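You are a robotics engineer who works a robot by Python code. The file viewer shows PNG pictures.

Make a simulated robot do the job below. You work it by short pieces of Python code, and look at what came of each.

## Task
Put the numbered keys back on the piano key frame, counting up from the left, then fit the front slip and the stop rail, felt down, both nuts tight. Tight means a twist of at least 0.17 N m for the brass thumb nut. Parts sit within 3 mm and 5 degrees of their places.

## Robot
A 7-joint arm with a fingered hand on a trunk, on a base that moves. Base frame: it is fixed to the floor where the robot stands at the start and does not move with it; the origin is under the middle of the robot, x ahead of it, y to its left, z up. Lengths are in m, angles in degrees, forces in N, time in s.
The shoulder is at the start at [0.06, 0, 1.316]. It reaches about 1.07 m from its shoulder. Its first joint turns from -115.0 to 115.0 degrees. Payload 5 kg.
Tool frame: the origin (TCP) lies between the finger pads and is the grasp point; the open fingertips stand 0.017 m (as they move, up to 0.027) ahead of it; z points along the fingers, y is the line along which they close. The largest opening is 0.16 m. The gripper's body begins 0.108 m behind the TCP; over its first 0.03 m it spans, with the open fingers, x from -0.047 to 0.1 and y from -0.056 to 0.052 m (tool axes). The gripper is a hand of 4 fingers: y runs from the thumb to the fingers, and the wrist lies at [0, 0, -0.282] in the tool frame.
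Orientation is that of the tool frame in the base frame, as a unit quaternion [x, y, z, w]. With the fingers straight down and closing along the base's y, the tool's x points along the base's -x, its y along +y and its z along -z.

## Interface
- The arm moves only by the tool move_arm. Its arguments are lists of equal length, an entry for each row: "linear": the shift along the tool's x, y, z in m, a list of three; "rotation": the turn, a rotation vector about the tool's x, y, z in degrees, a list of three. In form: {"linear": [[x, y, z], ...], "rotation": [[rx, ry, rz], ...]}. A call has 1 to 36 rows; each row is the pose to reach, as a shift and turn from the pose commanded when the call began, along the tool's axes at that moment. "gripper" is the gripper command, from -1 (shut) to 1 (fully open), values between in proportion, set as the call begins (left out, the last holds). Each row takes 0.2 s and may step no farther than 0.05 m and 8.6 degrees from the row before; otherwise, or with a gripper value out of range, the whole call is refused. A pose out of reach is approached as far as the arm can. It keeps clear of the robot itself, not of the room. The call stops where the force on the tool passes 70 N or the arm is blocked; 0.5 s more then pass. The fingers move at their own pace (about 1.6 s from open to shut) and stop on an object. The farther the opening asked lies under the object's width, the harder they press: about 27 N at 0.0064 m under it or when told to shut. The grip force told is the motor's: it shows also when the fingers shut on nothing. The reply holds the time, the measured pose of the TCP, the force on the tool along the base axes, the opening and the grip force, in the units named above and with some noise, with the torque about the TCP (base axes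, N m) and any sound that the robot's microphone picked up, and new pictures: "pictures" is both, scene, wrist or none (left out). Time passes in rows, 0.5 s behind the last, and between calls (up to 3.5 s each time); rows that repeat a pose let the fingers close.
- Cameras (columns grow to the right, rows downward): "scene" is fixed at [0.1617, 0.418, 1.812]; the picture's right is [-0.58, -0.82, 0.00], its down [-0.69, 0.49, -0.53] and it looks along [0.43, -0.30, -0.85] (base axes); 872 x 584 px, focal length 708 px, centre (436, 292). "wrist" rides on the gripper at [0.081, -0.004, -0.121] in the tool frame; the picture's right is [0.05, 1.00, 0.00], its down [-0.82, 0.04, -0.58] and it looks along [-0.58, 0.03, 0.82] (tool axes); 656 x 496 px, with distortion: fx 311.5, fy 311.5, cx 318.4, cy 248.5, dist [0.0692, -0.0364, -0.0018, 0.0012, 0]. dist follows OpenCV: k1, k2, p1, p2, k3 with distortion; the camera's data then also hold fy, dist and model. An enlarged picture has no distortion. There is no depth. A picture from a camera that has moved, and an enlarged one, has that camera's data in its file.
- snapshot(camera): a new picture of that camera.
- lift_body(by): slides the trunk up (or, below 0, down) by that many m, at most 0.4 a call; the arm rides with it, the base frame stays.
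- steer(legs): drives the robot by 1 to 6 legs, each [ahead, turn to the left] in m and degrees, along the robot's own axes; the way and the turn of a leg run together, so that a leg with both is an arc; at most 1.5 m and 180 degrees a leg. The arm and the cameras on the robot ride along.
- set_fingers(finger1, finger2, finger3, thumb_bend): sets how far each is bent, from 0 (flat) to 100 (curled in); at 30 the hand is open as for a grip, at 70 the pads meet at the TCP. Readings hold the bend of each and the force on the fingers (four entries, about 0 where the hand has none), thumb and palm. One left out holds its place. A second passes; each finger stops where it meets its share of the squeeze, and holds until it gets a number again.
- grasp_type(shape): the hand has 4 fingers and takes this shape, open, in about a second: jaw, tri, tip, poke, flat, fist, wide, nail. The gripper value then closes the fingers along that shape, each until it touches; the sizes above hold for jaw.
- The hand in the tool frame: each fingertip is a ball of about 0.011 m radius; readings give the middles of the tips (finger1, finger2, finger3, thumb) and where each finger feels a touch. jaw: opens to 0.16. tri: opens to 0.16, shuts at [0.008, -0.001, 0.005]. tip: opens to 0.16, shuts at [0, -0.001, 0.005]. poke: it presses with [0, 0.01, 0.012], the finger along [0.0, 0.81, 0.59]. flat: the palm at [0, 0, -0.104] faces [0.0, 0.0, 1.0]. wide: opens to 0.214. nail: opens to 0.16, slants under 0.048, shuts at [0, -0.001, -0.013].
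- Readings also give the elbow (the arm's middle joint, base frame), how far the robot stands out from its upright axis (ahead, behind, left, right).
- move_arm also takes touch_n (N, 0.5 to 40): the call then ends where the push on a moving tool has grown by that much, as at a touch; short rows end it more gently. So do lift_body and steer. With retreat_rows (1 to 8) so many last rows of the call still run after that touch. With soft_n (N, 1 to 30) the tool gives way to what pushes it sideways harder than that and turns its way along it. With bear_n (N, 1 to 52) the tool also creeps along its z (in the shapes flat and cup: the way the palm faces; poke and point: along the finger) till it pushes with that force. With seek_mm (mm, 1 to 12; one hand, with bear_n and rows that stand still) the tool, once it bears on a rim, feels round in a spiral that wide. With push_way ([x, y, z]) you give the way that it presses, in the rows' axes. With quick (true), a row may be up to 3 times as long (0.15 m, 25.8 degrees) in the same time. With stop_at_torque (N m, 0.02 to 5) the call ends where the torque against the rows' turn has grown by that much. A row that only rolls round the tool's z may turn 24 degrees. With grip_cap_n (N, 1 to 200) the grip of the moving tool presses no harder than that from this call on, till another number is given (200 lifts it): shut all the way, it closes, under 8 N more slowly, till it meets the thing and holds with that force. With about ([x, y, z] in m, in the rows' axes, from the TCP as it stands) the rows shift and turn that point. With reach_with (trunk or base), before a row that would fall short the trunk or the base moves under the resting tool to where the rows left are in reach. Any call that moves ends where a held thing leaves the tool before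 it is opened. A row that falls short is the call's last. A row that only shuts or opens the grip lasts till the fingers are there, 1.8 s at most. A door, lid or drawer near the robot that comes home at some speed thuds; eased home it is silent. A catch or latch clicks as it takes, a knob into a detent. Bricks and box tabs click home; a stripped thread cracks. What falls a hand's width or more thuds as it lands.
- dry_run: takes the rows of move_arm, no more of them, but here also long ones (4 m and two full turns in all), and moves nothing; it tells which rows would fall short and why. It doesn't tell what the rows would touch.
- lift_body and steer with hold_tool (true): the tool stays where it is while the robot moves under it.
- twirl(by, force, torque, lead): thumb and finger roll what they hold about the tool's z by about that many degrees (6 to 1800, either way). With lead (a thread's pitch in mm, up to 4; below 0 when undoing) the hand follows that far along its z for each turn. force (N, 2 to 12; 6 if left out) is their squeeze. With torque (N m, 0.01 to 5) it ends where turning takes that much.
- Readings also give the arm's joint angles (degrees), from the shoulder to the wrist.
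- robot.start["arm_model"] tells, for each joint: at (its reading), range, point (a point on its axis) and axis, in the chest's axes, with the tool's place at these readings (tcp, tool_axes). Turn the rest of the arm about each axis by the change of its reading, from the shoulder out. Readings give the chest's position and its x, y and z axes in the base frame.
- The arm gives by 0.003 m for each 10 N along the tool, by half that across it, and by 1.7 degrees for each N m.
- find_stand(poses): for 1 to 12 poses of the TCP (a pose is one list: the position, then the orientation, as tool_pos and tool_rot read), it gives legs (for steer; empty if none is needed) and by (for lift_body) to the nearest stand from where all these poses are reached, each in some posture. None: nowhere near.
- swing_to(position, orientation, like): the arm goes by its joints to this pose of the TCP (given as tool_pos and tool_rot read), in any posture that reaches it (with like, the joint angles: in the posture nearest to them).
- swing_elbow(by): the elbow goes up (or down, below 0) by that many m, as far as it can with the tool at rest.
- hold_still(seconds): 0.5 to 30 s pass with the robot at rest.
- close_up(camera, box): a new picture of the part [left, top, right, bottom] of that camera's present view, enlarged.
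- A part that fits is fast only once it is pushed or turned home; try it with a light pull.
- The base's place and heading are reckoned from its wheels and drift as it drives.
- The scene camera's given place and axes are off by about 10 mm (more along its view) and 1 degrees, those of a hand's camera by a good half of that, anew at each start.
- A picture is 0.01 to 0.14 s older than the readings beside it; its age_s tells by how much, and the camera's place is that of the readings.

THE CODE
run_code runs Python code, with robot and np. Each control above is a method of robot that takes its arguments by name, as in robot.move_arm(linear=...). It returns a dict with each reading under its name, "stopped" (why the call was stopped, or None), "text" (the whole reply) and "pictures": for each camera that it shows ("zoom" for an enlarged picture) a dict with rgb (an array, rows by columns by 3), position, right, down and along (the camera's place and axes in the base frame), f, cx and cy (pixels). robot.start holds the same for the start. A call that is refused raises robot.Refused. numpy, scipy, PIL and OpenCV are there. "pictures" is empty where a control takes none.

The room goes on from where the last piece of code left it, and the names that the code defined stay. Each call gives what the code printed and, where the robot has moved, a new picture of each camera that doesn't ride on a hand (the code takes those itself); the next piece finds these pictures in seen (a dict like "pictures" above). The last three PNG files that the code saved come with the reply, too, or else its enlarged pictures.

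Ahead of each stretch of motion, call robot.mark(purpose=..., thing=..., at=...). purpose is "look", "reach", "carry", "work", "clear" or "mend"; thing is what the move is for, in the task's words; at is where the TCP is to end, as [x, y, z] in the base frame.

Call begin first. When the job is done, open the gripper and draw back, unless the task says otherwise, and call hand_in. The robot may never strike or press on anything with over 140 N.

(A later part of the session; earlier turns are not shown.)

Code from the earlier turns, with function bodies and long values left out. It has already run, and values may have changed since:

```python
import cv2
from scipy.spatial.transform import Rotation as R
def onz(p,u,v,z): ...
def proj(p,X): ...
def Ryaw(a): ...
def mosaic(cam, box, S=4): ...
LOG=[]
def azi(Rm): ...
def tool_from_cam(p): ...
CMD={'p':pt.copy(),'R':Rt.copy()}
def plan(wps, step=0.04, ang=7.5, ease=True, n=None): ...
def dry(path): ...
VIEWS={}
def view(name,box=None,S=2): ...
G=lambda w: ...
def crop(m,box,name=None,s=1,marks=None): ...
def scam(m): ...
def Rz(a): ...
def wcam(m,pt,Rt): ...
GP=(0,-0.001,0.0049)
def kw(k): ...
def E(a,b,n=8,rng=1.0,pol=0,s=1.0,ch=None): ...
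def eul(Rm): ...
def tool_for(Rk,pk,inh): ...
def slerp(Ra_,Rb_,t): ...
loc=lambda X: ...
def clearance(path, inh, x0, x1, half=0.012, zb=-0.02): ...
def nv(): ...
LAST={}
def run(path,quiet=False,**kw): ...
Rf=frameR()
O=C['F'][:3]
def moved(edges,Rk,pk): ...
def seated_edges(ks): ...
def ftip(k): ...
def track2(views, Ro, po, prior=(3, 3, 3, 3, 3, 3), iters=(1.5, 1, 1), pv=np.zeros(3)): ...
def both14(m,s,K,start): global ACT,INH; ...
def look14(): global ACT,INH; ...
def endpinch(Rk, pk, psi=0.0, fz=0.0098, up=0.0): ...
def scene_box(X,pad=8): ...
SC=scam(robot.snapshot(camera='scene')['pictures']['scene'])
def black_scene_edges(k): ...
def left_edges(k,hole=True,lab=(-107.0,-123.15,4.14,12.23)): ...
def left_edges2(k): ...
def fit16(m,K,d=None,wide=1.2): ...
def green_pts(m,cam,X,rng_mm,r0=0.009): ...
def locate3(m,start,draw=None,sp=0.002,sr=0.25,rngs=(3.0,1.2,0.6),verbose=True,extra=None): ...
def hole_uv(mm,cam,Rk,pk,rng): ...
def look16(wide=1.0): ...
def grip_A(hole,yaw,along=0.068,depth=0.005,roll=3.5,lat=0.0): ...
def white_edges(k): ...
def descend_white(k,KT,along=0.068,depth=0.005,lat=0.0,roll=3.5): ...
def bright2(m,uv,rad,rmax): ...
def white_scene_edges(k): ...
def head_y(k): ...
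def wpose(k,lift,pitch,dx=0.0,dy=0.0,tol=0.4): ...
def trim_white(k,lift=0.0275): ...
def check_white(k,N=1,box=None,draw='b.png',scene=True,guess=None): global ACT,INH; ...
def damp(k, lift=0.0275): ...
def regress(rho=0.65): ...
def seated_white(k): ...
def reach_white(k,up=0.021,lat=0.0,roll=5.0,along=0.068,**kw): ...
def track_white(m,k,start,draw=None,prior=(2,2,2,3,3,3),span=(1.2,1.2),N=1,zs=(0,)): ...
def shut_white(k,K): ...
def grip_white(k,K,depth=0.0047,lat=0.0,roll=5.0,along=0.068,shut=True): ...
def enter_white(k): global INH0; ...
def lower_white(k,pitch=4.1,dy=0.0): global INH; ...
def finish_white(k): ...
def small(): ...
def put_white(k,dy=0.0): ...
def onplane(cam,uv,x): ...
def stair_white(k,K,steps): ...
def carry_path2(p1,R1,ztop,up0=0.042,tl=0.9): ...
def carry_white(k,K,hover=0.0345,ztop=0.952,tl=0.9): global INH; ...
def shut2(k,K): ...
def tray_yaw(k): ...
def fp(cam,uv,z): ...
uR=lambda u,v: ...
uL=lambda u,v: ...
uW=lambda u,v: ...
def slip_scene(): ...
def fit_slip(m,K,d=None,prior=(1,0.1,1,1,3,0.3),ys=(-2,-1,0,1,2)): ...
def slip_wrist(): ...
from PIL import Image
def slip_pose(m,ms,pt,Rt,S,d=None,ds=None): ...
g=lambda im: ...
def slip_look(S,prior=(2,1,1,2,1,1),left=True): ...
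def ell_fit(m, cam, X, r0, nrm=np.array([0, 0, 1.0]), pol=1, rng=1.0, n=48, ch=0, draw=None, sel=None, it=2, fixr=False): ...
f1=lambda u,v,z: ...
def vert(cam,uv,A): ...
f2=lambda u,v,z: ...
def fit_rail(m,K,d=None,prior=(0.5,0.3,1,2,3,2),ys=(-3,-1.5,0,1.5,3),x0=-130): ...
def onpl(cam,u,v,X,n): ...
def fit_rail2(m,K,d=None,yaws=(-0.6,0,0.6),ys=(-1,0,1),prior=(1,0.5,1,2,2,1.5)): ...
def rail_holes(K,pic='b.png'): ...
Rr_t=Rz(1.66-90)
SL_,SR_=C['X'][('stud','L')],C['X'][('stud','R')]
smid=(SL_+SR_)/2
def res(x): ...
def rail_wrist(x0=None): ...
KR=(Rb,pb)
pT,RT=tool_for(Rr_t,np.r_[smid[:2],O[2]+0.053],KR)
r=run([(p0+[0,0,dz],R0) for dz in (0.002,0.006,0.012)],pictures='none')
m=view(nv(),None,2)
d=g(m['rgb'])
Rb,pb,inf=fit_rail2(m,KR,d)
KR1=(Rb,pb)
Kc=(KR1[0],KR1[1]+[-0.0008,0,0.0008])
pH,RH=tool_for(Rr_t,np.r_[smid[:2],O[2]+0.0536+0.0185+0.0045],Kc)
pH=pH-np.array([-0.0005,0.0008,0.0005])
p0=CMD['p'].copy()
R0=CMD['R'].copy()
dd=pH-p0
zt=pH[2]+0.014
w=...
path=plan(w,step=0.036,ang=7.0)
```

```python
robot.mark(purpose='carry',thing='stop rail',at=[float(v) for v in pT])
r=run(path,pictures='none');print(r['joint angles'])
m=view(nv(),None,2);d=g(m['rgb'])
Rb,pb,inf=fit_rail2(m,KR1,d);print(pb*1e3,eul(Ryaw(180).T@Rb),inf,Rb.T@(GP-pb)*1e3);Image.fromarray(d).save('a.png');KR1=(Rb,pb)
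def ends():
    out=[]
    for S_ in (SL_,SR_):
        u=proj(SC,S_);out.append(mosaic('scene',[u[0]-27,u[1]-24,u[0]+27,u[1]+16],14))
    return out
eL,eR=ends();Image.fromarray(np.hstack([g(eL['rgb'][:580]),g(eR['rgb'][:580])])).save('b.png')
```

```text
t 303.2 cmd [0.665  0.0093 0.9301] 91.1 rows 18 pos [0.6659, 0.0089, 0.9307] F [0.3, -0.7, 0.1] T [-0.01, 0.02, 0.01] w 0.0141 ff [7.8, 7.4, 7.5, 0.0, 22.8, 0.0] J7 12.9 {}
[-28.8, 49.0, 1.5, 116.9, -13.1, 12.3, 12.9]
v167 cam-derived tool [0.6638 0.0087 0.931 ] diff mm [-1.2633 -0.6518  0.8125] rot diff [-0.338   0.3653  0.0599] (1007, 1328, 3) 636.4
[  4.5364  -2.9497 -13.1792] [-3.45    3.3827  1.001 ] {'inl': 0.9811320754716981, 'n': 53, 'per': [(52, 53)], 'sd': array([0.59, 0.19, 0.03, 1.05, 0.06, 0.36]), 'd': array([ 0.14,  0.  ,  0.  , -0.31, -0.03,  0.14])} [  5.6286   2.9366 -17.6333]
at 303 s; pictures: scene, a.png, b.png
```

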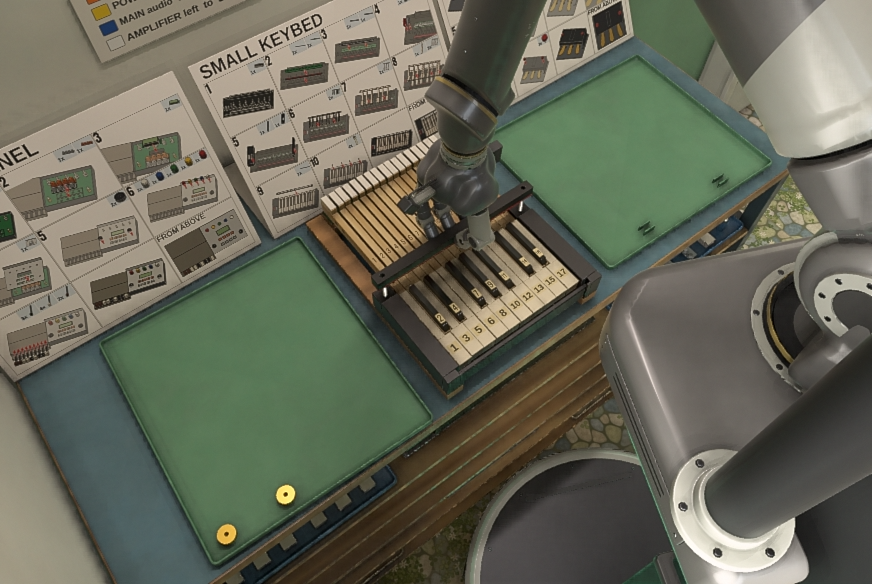

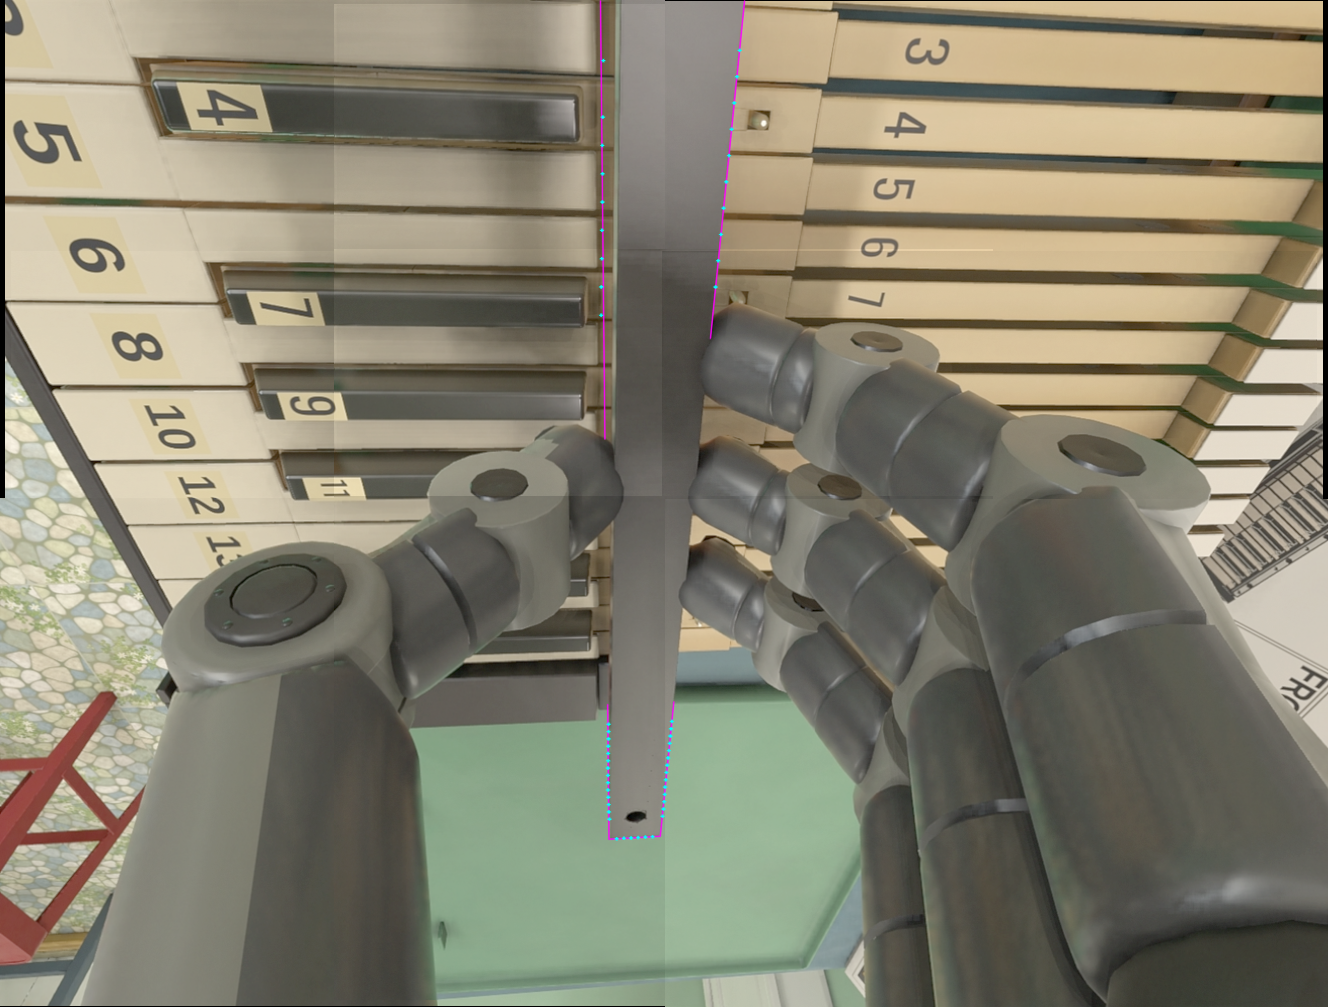

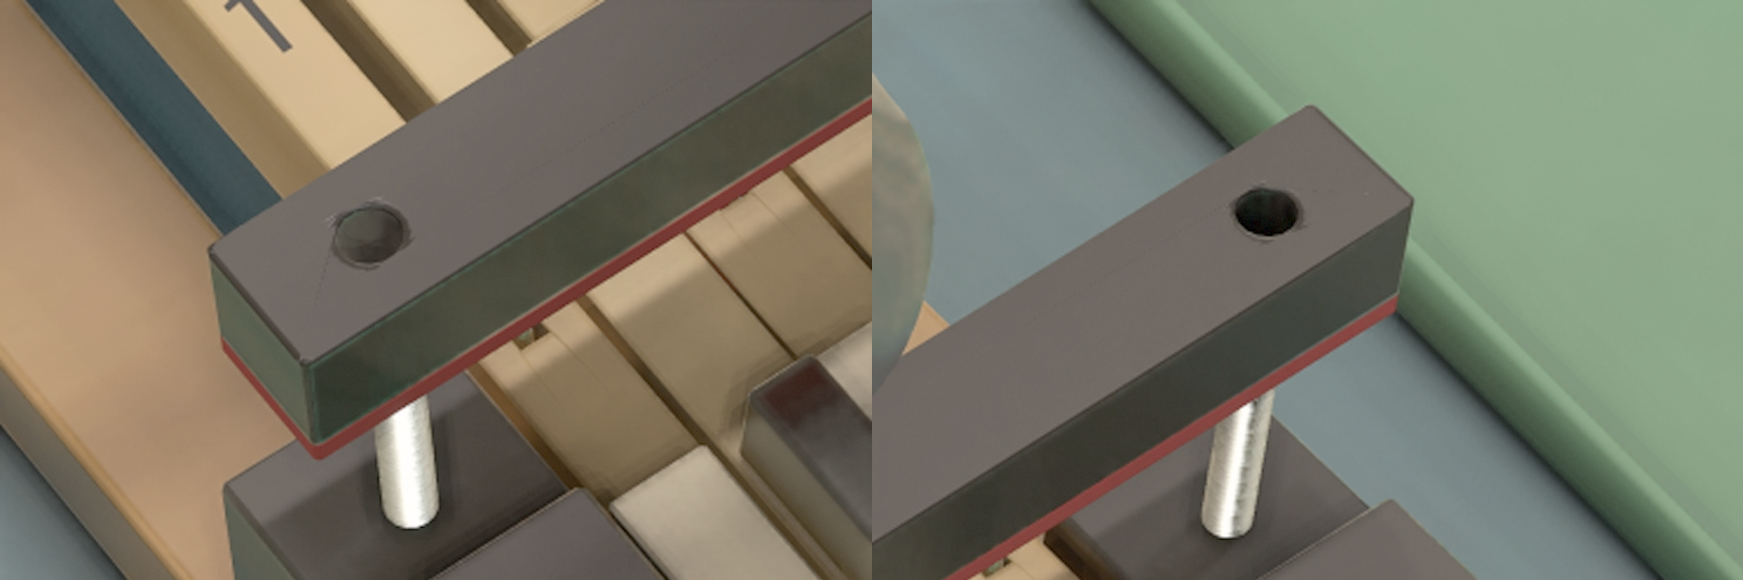

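```python
KR1=Kc
def rail_scene(side):
    W,L,H=9.0,149.2,18.5
    if side=='L':
        return [E((-L+2,W,-0.2),(-100,W,-0.2),14,0.8,0,1),E((-L+2,-W,-H),(-95,-W,-H),16,0.7,0,1),E((-L,W,-1),(-L,W,-H+1),6,0.8,0,1.2),E((-L,W-1,-H),(-L,-W+1,-H),8,0.7,0,1),E((-L+2,-W+0.3,0),(-95,-W+0.3,0),12,0.6,0,2.5),E((-L+0.3,W-1,0),(-L+0.3,-W+1,0),6,0.6,0,2.5)]
    return [E((95,W,-0.2),(L-2,W,-0.2),14,0.8,0,1),E((95,-W,-H),(L-2,-W,-H),16,0.7,0,1),E((L,-W,-1),(L,-W,-H+1),6,0.8,0,1),E((L,W-1,-0.2),(L,-W+1,-0.2),8,0.7,0,1),E((95,-W+0.3,0),(L-2,-W+0.3,0),12,0.6,0,2.5)]
def rail_look(S,prior=(1.5,0.3,1,2,2,0.8),iters=(4,2.5,1.5,1),E_=None):
    eL,eR=E_ or ends();dL,dR_=g(eL['rgb']),g(eR['rgb'])
    vs=lambda a,b:[(eL,scam(eL),rail_scene('L'),0.08,a),(eR,scam(eR),rail_scene('R'),0.08,b)]
    Rn,pn,inf=track2(vs(dL,dR_),*S,prior=prior,iters=iters)
    print('rail',loc(pn),eul(Rr_t.T@Rn).round(2),inf)
    offs=[]
    for x,S_,e_,dd in((-0.135,SL_,eL,dL),(0.135,SR_,eR,dR_)):
        o=Rf.T@(pn+Rn@[x,0,-0.0185]-S_)*1e3;offs.append(o);cam=scam(e_)
        U=np.array([proj(cam,pn+Rn@[x+0.00355*np.cos(a),0.00355*np.sin(a),0]) for a in np.linspace(0,6.3,30)]);cv2.polylines(dd,[(U*16).astype(np.int32)],True,(255,255,0),1,cv2.LINE_AA,4)
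    print('hole bottoms minus stud tips  L',offs[0].round(2),' R',offs[1].round(2))
    Image.fromarray(np.hstack([dL[:580],dR_[:580]])).save('b.png');LAST['offs']=offs;return Rn,pn
pact=(tool_from_cam(m['raw'])[0]+np.array(r['tool_pos']))/2;Ract=slerp(slerp(tool_from_cam(m['raw'])[1],R.from_quat(r['tool_rot']).as_matrix(),0.5),CMD['R'],0.3)
print(eul(Ract@CMD['R'].T),(pact-CMD['p'])*1e3)
S0=(Ract@Kc[0],pact+Ract@Kc[1]);print(loc(S0[1]),eul(Rr_t.T@S0[0]))
S1=rail_look(S0,E_=(eL,eR))
print('in hand',Ract.T@(S1[1]-pact)*1e3,eul(Ryaw(180).T@Ract.T@S1[0]))
```

```text
[-0.1692  0.2385  0.0296] [-0.2027 -0.5298  0.6852]
[-13.8  -1.4  76.8] [-0.2433 -0.1622  0.0303]
rail [-19.1   4.8  87.8] [-0.1   1.23  0.87] {'inl': 0.8803418803418803, 'n': 117, 'per': [(55, 61), (48, 56)], 'sd': array([0.19, 0.15, 0.08, 0.36, 0.55, 0.96]), 'd': array([ 0.13,  1.39,  0.84, -6.18, -5.35, 11.03])}
hole bottoms minus stud tips  L [-7.14  5.26 18.62]  R [-3.02  5.27 12.89]
in hand [  5.1398  -6.2896 -12.633 ] [-3.978   1.6225  1.2908]
at 303 s; pictures: b.png
```

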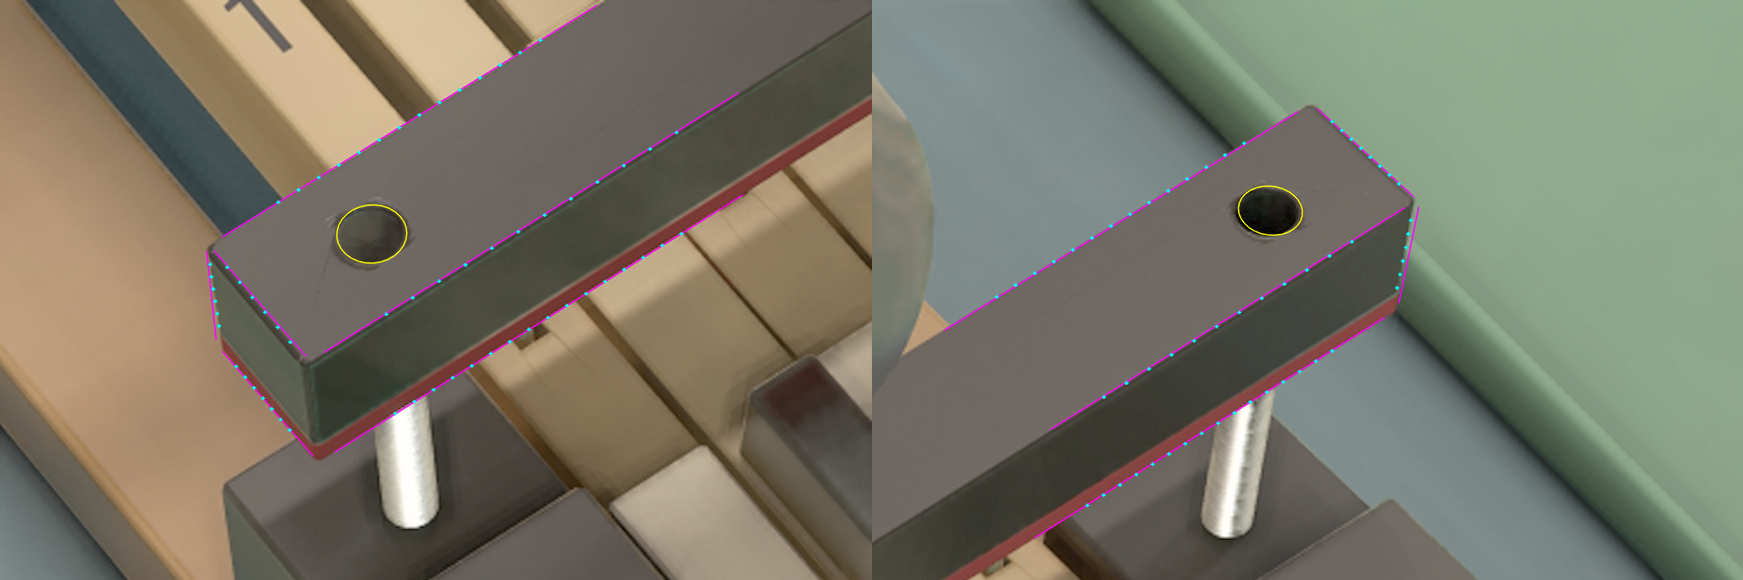

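```python
def rail_holes_scene(S,E_,zs=(0,)):
    Rn,pn=S;out=[];ims=[]
    for x,e_,pol in((-0.135,E_[0],0),(0.135,E_[1],1)):
        cam=scam(e_);dd=g(e_['rgb']);X=pn+Rn@[x,0,0]
        o=ell_fit(e_,cam,X,0.00355,nrm=Rn[:,2],pol=1,rng=1.2,it=1,fixr=True,ch=0)
        o=ell_fit(e_,cam,o[0],0.00355,nrm=Rn[:,2],pol=1,rng=0.6,it=3,ch=0,draw=dd);out.append(o);u=proj(cam,o[0]).astype(int)
        ims.append(cv2.resize(dd[u[1]-70:u[1]+70,u[0]-80:u[0]+80],None,fx=4,fy=4,interpolation=cv2.INTER_CUBIC))
    Image.fromarray(np.hstack(ims)).save('a.png');return out
cp_=scam(eL)['position']
def along_ray(X,z): return cp_+(X-cp_)*(z-cp_[2])/(X[2]-cp_[2])
a=along_ray(S1[1]+S1[0]@[-0.135,0,0],O[2]+0.0765);b=along_ray(S1[1]+S1[0]@[0.135,0,0],O[2]+0.0771)
ex=(b-a)/np.linalg.norm(b-a);ey_=np.cross([0,0,1],ex);S2=(np.c_[ex,ey_,np.cross(ex,ey_)],(a+b)/2)
o=rail_holes_scene(S2,(eL,eR));print(o)
for zl,zr in ((76.5,77.1),(76.8,76.8),(76,76),(78,78),(77.5,76)):
    a=along_ray(o[0][0],O[2]+zl*1e-3);b=along_ray(o[1][0],O[2]+zr*1e-3);print(zl,zr,loc(a),loc(b),np.linalg.norm(a-b))
print(loc(SL_),loc(SR_))
```

```text
[(array([0.6599, 0.1443, 0.9316]), np.float64(0.003730727982919122), 0.11827980382366193, 45), (array([ 0.6683, -0.1253,  0.9322]), np.float64(0.0035352270652053556), 0.03598714589598054, 47)]
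76.5 77.1 [-13.1 135.2  76.5] [ -12.5 -134.6   77.1] 0.26972245204566403
76.8 76.8 [-13.3 135.3  76.8] [ -12.4 -134.7   76.8] 0.27000692190608633
76 76 [-12.8 135.   76. ] [ -11.9 -135.2   76. ] 0.27025618215751046
78 78 [-13.9 135.6  78. ] [ -13. -134.   78.] 0.26963303152895024
77.5 76 [-13.6 135.5  77.5] [ -11.9 -135.2   76. ] 0.27074133646481474
[-14.1 134.9  53.6] [ -14.1 -135.    53.6]
at 303 s; pictures: a.png
```

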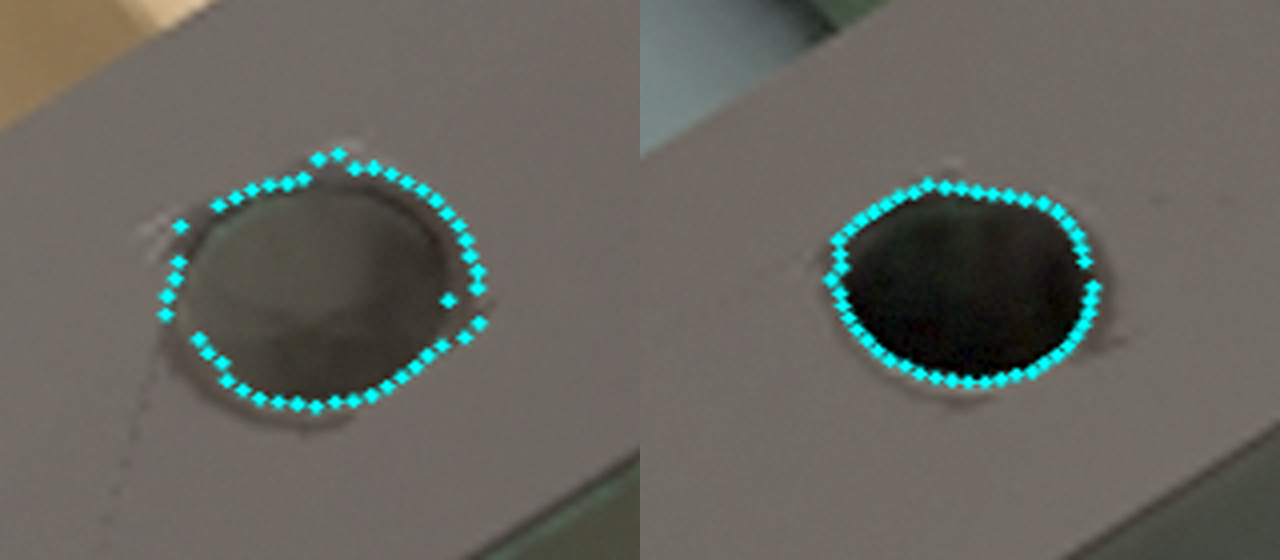

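```python
pt,Rt=locate3(m,(pact,Ract),sp=0.0007,sr=0.2,rngs=(2.0,1.0,0.6));print((pt-CMD['p'])*1e3,eul(Rt@CMD['R'].T))
Sw=(Rt@Kc[0],pt+Rt@Kc[1]);print([loc(Sw[1]+Sw[0]@[x,0,0]) for x in(-0.135,0.135)])
```

```text
locate: tips 3 med 0.12 felts 0 mean,sd None d [ 0.1  -0.03  0.02] [ 0.81  0.66 -0.09] sd [0.17 0.2  0.08] [0.22 0.15 0.37]
[0.6083 0.1282 0.591 ] [-0.0676  0.2065  0.0514]
[array([-13.1, 134.3,  76.6]), array([ -12.9, -135.7,   76.8])]
at 303 s; pictures: none, as the robot has not moved
```

```python
p0=CMD['p'].copy();R1=Rz(-0.13)@CMD['R'];p1=p0+Rf@np.array([-0.0012,-0.0001,0])
path=[(p1-[0,0,dz],R1) for dz in (0.003,0.0065,0.0095)]
r=run(path,touch_n=2.2,pictures='none')
eL,eR=ends();Image.fromarray(np.hstack([g(eL['rgb'][:580]),g(eR['rgb'][:580])])).save('b.png')
m=view(nv(),None,2);Image.fromarray(g(m['rgb'])).save('c.png')
```

```text
t 304.2 cmd [0.6638 0.0092 0.9206] 90.97 rows 3 pos [0.6651, 0.0084, 0.9204] F [-0.4, 0.0, -0.9] T [-0.02, 0.0, -0.01] w 0.0141 ff [7.9, 7.6, 7.5, 0.0, 22.7, 0.1] J7 13.2 {}
v168 cam-derived tool [0.6629 0.0077 0.9194] diff mm [-0.9594 -1.4486 -1.1989] rot diff [0.1227 0.1759 0.1983] (1007, 1328, 3) 636.4
at 304 s; pictures: scene, b.png, c.png
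```

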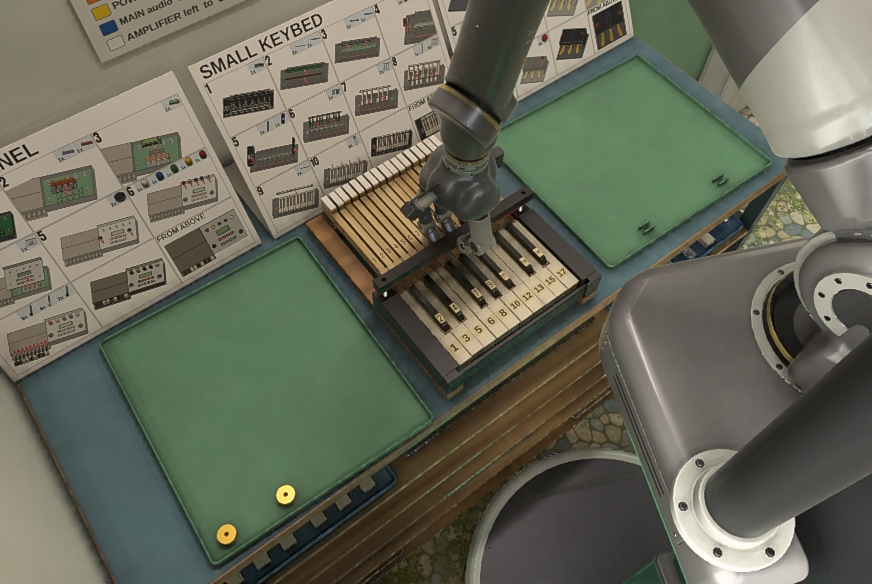

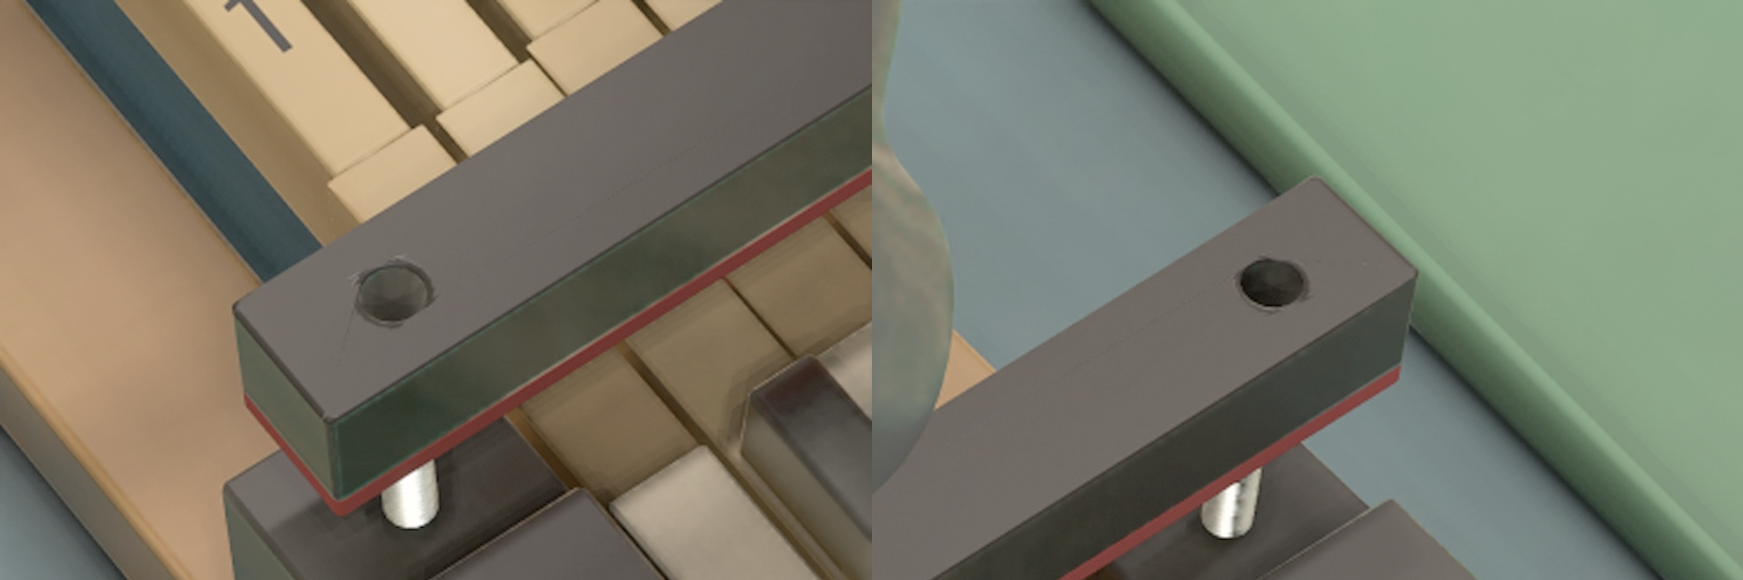

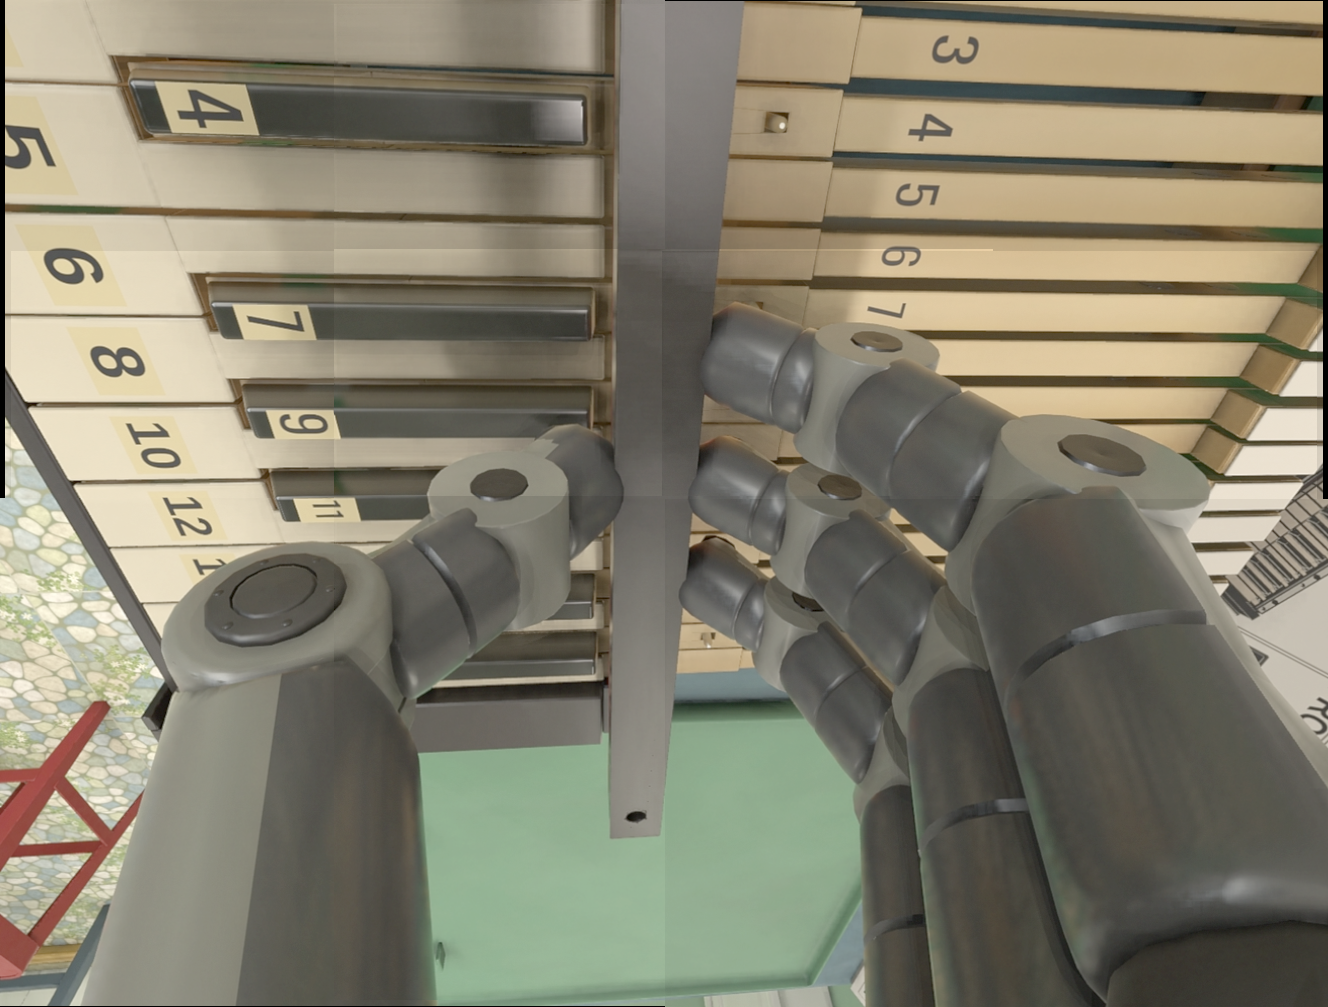

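```python
p0=CMD['p'].copy();R1=CMD['R'].copy()
path=[(p0+[0,0.0003,0]-np.array([0,0,dz]),R1) for dz in (0.004,0.009,0.0125)]
r=run(path,touch_n=3,pictures='none');print(r.get('touch'))
eL,eR=ends();Image.fromarray(np.hstack([g(eL['rgb'][:580]),g(eR['rgb'][:580])])).save('b.png')
```

```text
t 305.3 cmd [0.6638 0.0095 0.9081] 90.97 rows 3 pos [0.6639, 0.0094, 0.9062] F [0.3, -0.1, -0.8] T [0.0, 0.01, 0.02] w 0.0141 ff [7.6, 7.7, 7.5, 0.0, 22.9, 0.1] J7 13.6 {}
[[0.0303, 0.0075, 0.0056], [-0.0005, 0.0082, 0.0062], [-0.0302, 0.0077, 0.0052], [0.0004, -0.0104, 0.0037]]
at 305 s; pictures: scene, b.png
```

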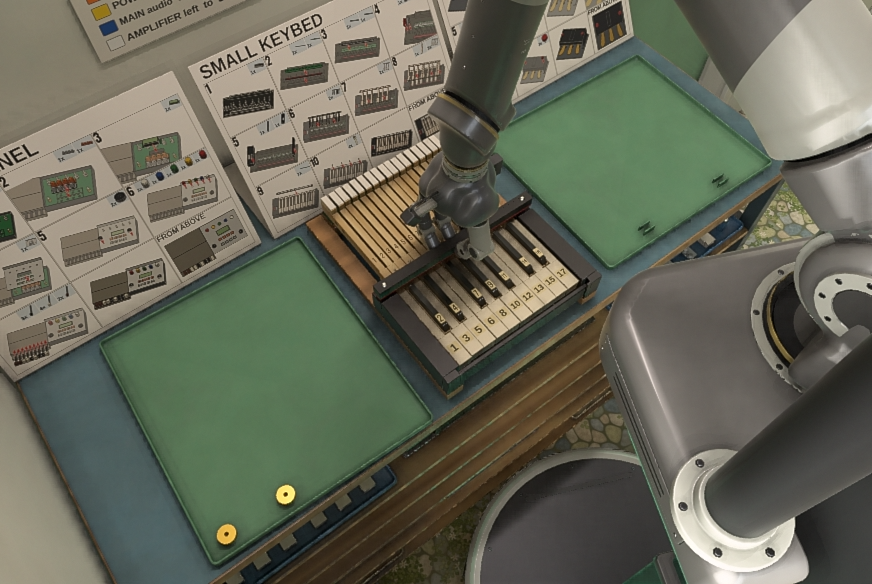

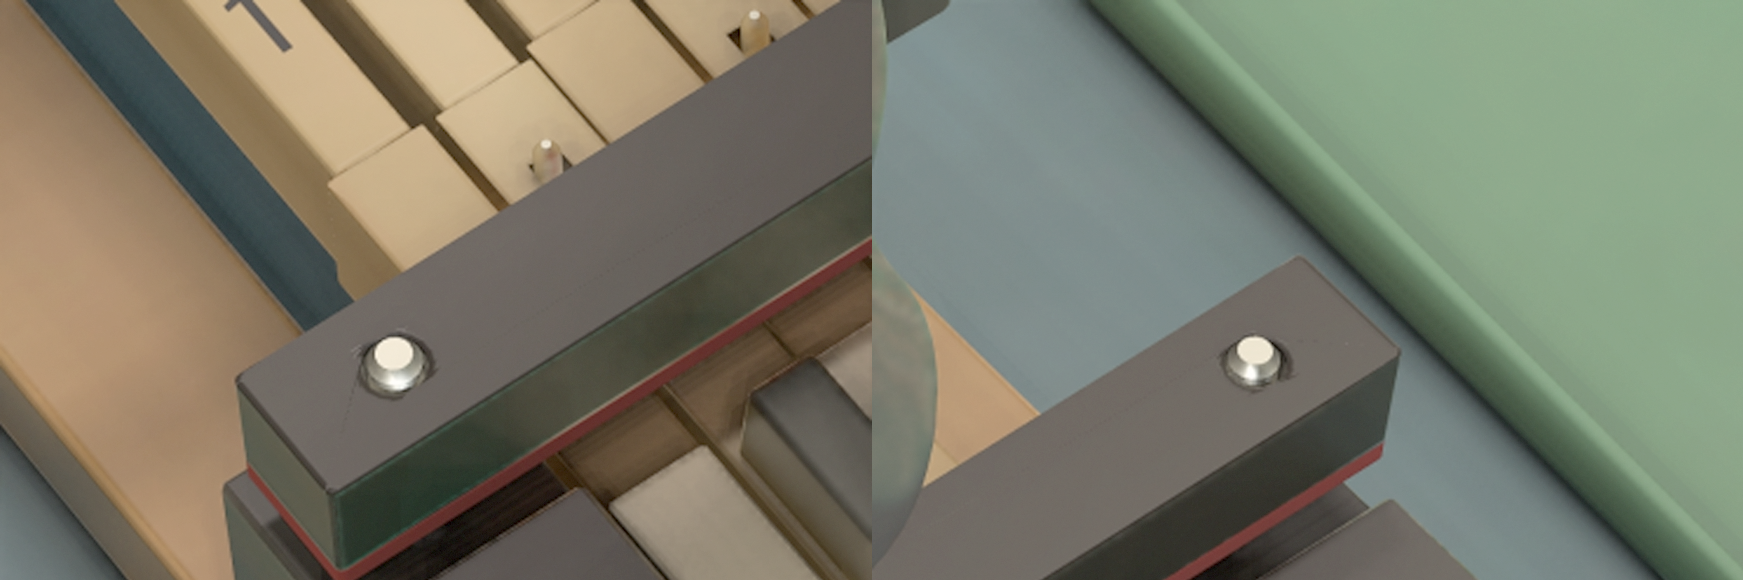

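```python
robot.mark(purpose='clear',thing='stop rail',at=[float(v) for v in CMD['p']+[0,0,0.001]])
r=run([(CMD['p']+[0,0,0.001],CMD['R'])]*2,gripper=G(0.026),pictures='none');print(r.get('touch'))
def ends(dv=0):
    out=[]
    for S_ in (SL_,SR_):
        u=proj(SC,S_);out.append(mosaic('scene',[u[0]-27,u[1]-14+dv,u[0]+27,u[1]+26+dv],14))
    return out
eL,eR=ends();Image.fromarray(np.hstack([g(eL['rgb'][:580]),g(eR['rgb'][:580])])).save('b.png')
m=view(nv(),None,2);Image.fromarray(g(m['rgb'])).save('c.png')
```

```text
t 306.1 cmd [0.6638 0.0095 0.9091] 90.97 rows 2 pos [0.6651, 0.0085, 0.909] F [0.0, 0.2, 0.5] T [0.02, 0.0, -0.01] w 0.0213 ff [0.0, 0.0, 0.1, 0.0, 0.0, 0.0] J7 13.6 {}
None
v169 cam-derived tool [0.6617 0.0092 0.9085] diff mm [-2.1645 -0.2598 -0.6808] rot diff [0.1184 0.1243 0.1887] (1007, 1328, 3) 636.4
at 306 s; pictures: scene, b.png, c.png
```

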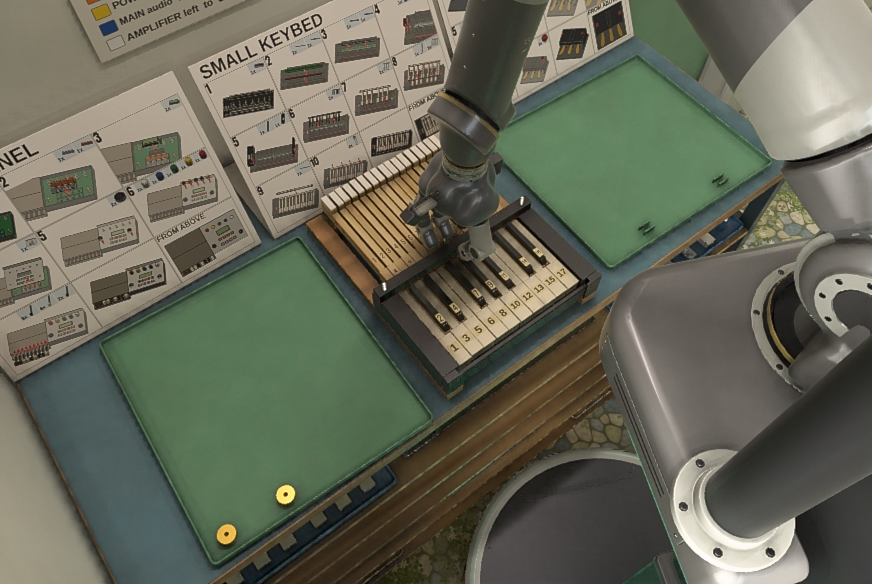

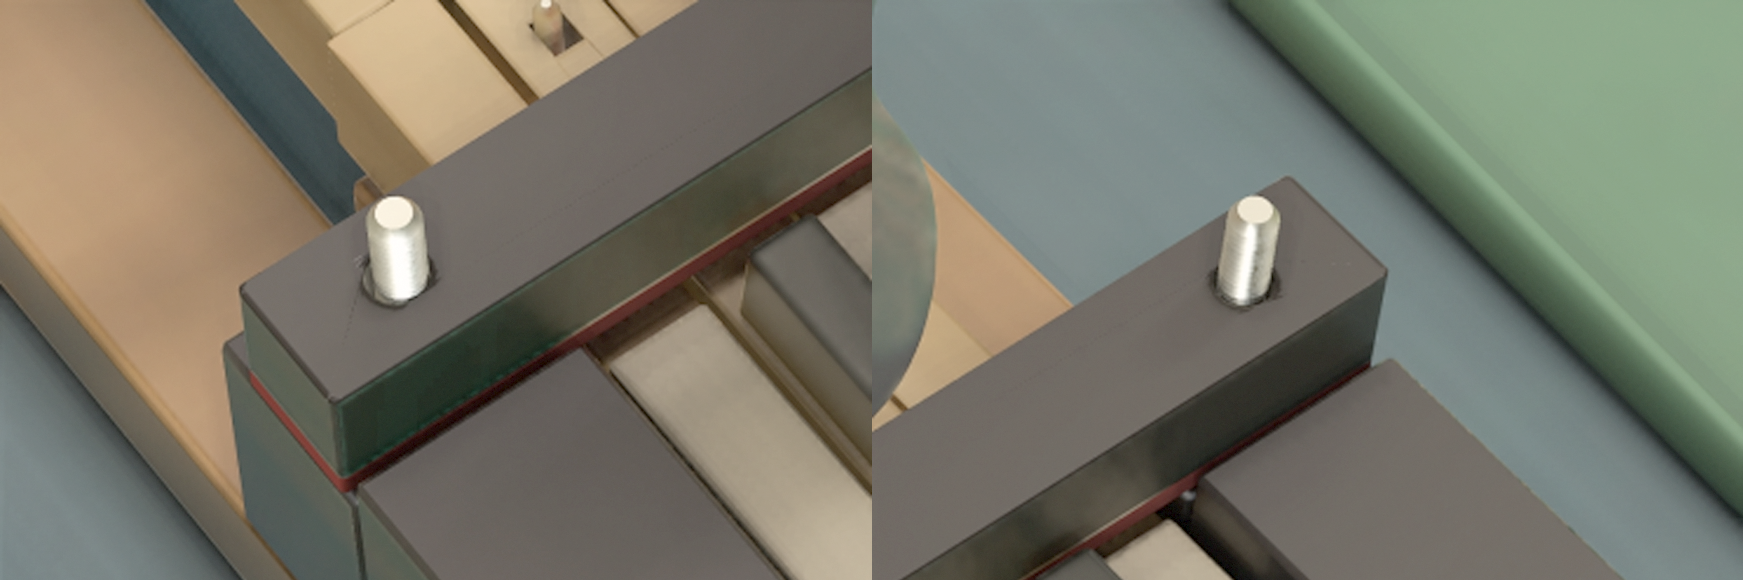

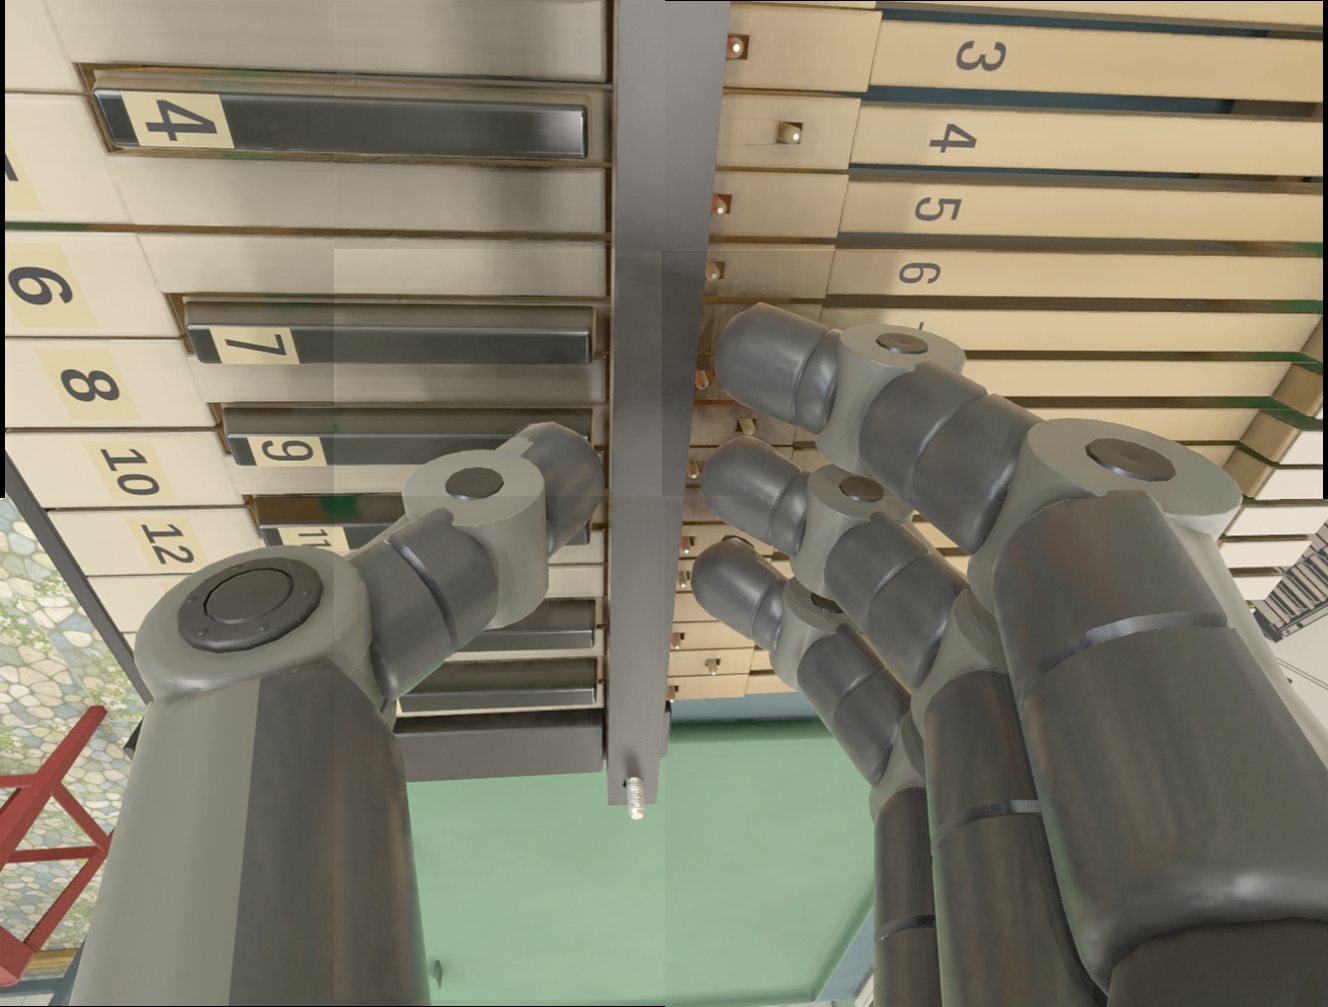

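```python
for e_,uv in((eL,((242,289),(333,400))),(eR,((1287-872,177),(1388-872,270)))):
    cam=scam(e_)
    for z in (40,41,42): print(z,[loc(onz(cam,u,v,O[2]+z*1e-3)) for u,v in uv])
N=[np.array([0.4945,0.5042,0.8382]),np.array([0.4950,0.4156,0.8382])]
cands=[]
for k,v in VIEWS.items():
    if 'cmd' not in v or 'raw' not in v: continue
    cam=wcam(v,*v['cmd'])
    for i,X in enumerate(N):
        dv=X-cam['position']
        if dv@cam['along']<0.03: continue
        u=proj(cam,X)
        if 20<u[0]<v['rgb'].shape[1]-20 and 20<u[1]<v['rgb'].shape[0]-20: cands.append((k,i,round(np.degrees(np.arccos(-dv[2]/np.linalg.norm(dv)))),round(cam['f']/np.linalg.norm(dv)*1e-3,1),u.round()))
print(cands)
q=mosaic('wrist',[295,375,345,415],12);Image.fromarray(g(q['rgb'])).save('a.png')
q2=mosaic('scene',[372,280,396,298],36);Image.fromarray(q2['rgb']).save('b.png')
```

```text
40 [array([ -4.7, 148.8,  40. ]), array([-21.8, 149. ,  40. ])]
41 [array([ -5.2, 149.1,  41. ]), array([-22.3, 149.3,  41. ])]
42 [array([ -5.8, 149.4,  42. ]), array([-22.9, 149.5,  42. ])]
40 [array([  -5.1, -149.5,   40. ]), array([ -22.4, -149.8,   40. ])]
41 [array([  -5.6, -148.9,   41. ]), array([ -23. , -149.2,   41. ])]
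42 [array([  -6.2, -148.3,   42. ]), array([ -23.5, -148.6,   42. ])]
[('v3', 0, 61, np.float64(1.6), array([424., 795.])), ('v3', 1, 60, np.float64(1.7), array([593., 797.])), ('v4', 1, 46, np.float64(4.1), array([341., 911.])), ('v58', 1, 19, np.float64(6.0), array([ 67., 181.]))]
at 306 s; pictures: a.png, b.png
```

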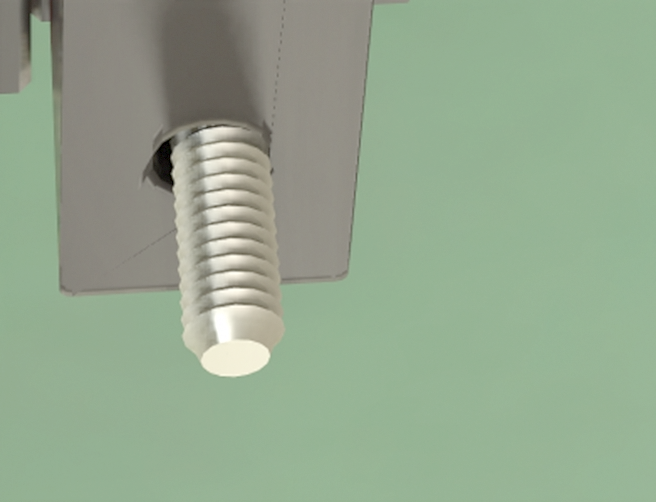

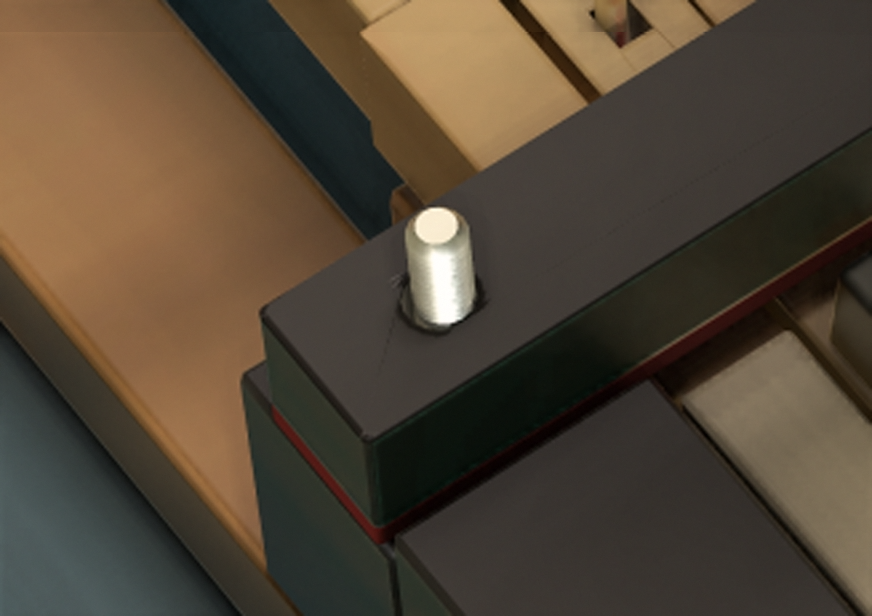

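```python
a=crop(VIEWS['v3'],[424-40,795-35,424+40,795+35],s=7);b=crop(VIEWS['v3'],[593-40,797-35,593+40,797+35],s=7);c=crop(VIEWS['v4'],[341-93,911-82,341+94,911+82],s=3)
h=min(a.shape[0],b.shape[0],c.shape[0]);Image.fromarray(g(np.hstack([a[:h],b[:h],c[:h]]))).save('a.png')
mn=mosaic('scene',[270,483,302,507],27);Image.fromarray(mn['rgb']).save('b.png')
print([ (i,rr['time_s'],rr['shape']) for i,(p,Rm,rr) in enumerate(LOG) if rr['shape']!='jaw'])
for i,(p,Rm,rr) in enumerate(LOG):
    if rr['shape']!='jaw': print(rr['time_s'],rr['shape'],rr['grip_width'],rr['bend'],rr['fingertips'])
```

```text
[(46, 93.6, 'tip'), (47, 95.8, 'tip'), (48, 97.5, 'tip'), (49, 101.5, 'fingers'), (50, 105.0, 'fingers'), (51, 105.8, 'fingers'), (52, 107.5, 'fingers'), (53, 108.3, 'fingers'), (54, 113.0, 'fingers'), (55, 114.4, 'fingers'), (56, 119.2, 'fingers'), (57, 120.8, 'fingers'), (58, 123.1, 'fingers')]
93.6 tip 0.1034 [1.0, 44.0, 3.0, 44.0] [[0.0299, 0.125, -0.0142], [-0.0001, 0.0627, 0.0064], [-0.0298, 0.1212, -0.0118], [-0.0003, -0.0649, 0.0044]]
95.8 tip 0.104 [1.0, 44.0, 3.0, 44.0] [[0.0299, 0.125, -0.0142], [-0.0001, 0.0627, 0.0064], [-0.03, 0.122, -0.0123], [-0.0003, -0.0649, 0.0044]]
97.5 tip 0.0858 [11.0, 50.0, 13.0, 48.0] [[0.0307, 0.1121, -0.0047], [0.0008, 0.0525, 0.0061], [-0.0303, 0.1111, -0.0029], [-0.0002, -0.0582, 0.0044]]
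101.5 fingers 0.159 [3.0, 44.0, 11.0, 53.0] [[0.0298, 0.1234, -0.0127], [-0.0008, 0.0614, 0.0071], [-0.03, 0.1143, -0.0051], [-0.0001, -0.048, 0.0038]]
105.0 fingers 0.1585 [3.0, 44.0, 11.0, 53.0] [[0.0298, 0.1234, -0.0127], [-0.0008, 0.0614, 0.0071], [-0.03, 0.1143, -0.0051], [-0.0003, -0.0462, 0.0039]]
105.8 fingers 0.1585 [3.0, 44.0, 10.0, 53.0] [[0.0298, 0.1234, -0.0127], [-0.0008, 0.0614, 0.0071], [-0.03, 0.1143, -0.0051], [-0.0003, -0.0462, 0.0039]]
107.5 fingers 0.1529 [7.0, 44.0, 8.0, 53.0] [[0.0303, 0.1179, -0.008], [-0.0008, 0.0614, 0.0071], [-0.0293, 0.1149, -0.0064], [-0.0003, -0.0462, 0.0039]]
108.3 fingers 0.1542 [6.0, 44.0, 6.0, 53.0] [[0.0298, 0.1191, -0.0084], [-0.0008, 0.0614, 0.0071], [-0.0301, 0.1179, -0.009], [-0.0003, -0.0462, 0.0039]]
113.0 fingers 0.1661 [0.0, 42.0, 0.0, 50.0] [[0.0297, 0.126, -0.0159], [0.0003, 0.0664, 0.0057], [-0.0297, 0.1265, -0.0164], [0.0003, -0.0512, 0.0041]]
114.4 fingers 0.1661 [0.0, 42.0, 0.0, 50.0] [[0.0297, 0.126, -0.0159], [0.0003, 0.0664, 0.0057], [-0.0297, 0.1265, -0.0164], [0.0003, -0.0512, 0.0041]]
119.2 fingers 0.1536 [0.0, 40.0, 0.0, 57.0] [[0.0297, 0.126, -0.0159], [0.0004, 0.0718, 0.0056], [-0.0297, 0.1265, -0.0164], [0.0003, -0.0386, 0.0038]]
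120.8 fingers 0.1536 [0.0, 40.0, 0.0, 57.0] [[0.0297, 0.126, -0.0159], [0.0004, 0.0718, 0.0056], [-0.0297, 0.1265, -0.0164], [0.0003, -0.0386, 0.0038]]
123.1 fingers 0.158 [0.0, 38.0, 0.0, 55.0] [[0.0297, 0.126, -0.0159], [0.0, 0.0748, 0.0065], [-0.0297, 0.1265, -0.0164], [0.0003, -0.0431, 0.0045]]
at 306 s; pictures: a.png, b.png
```

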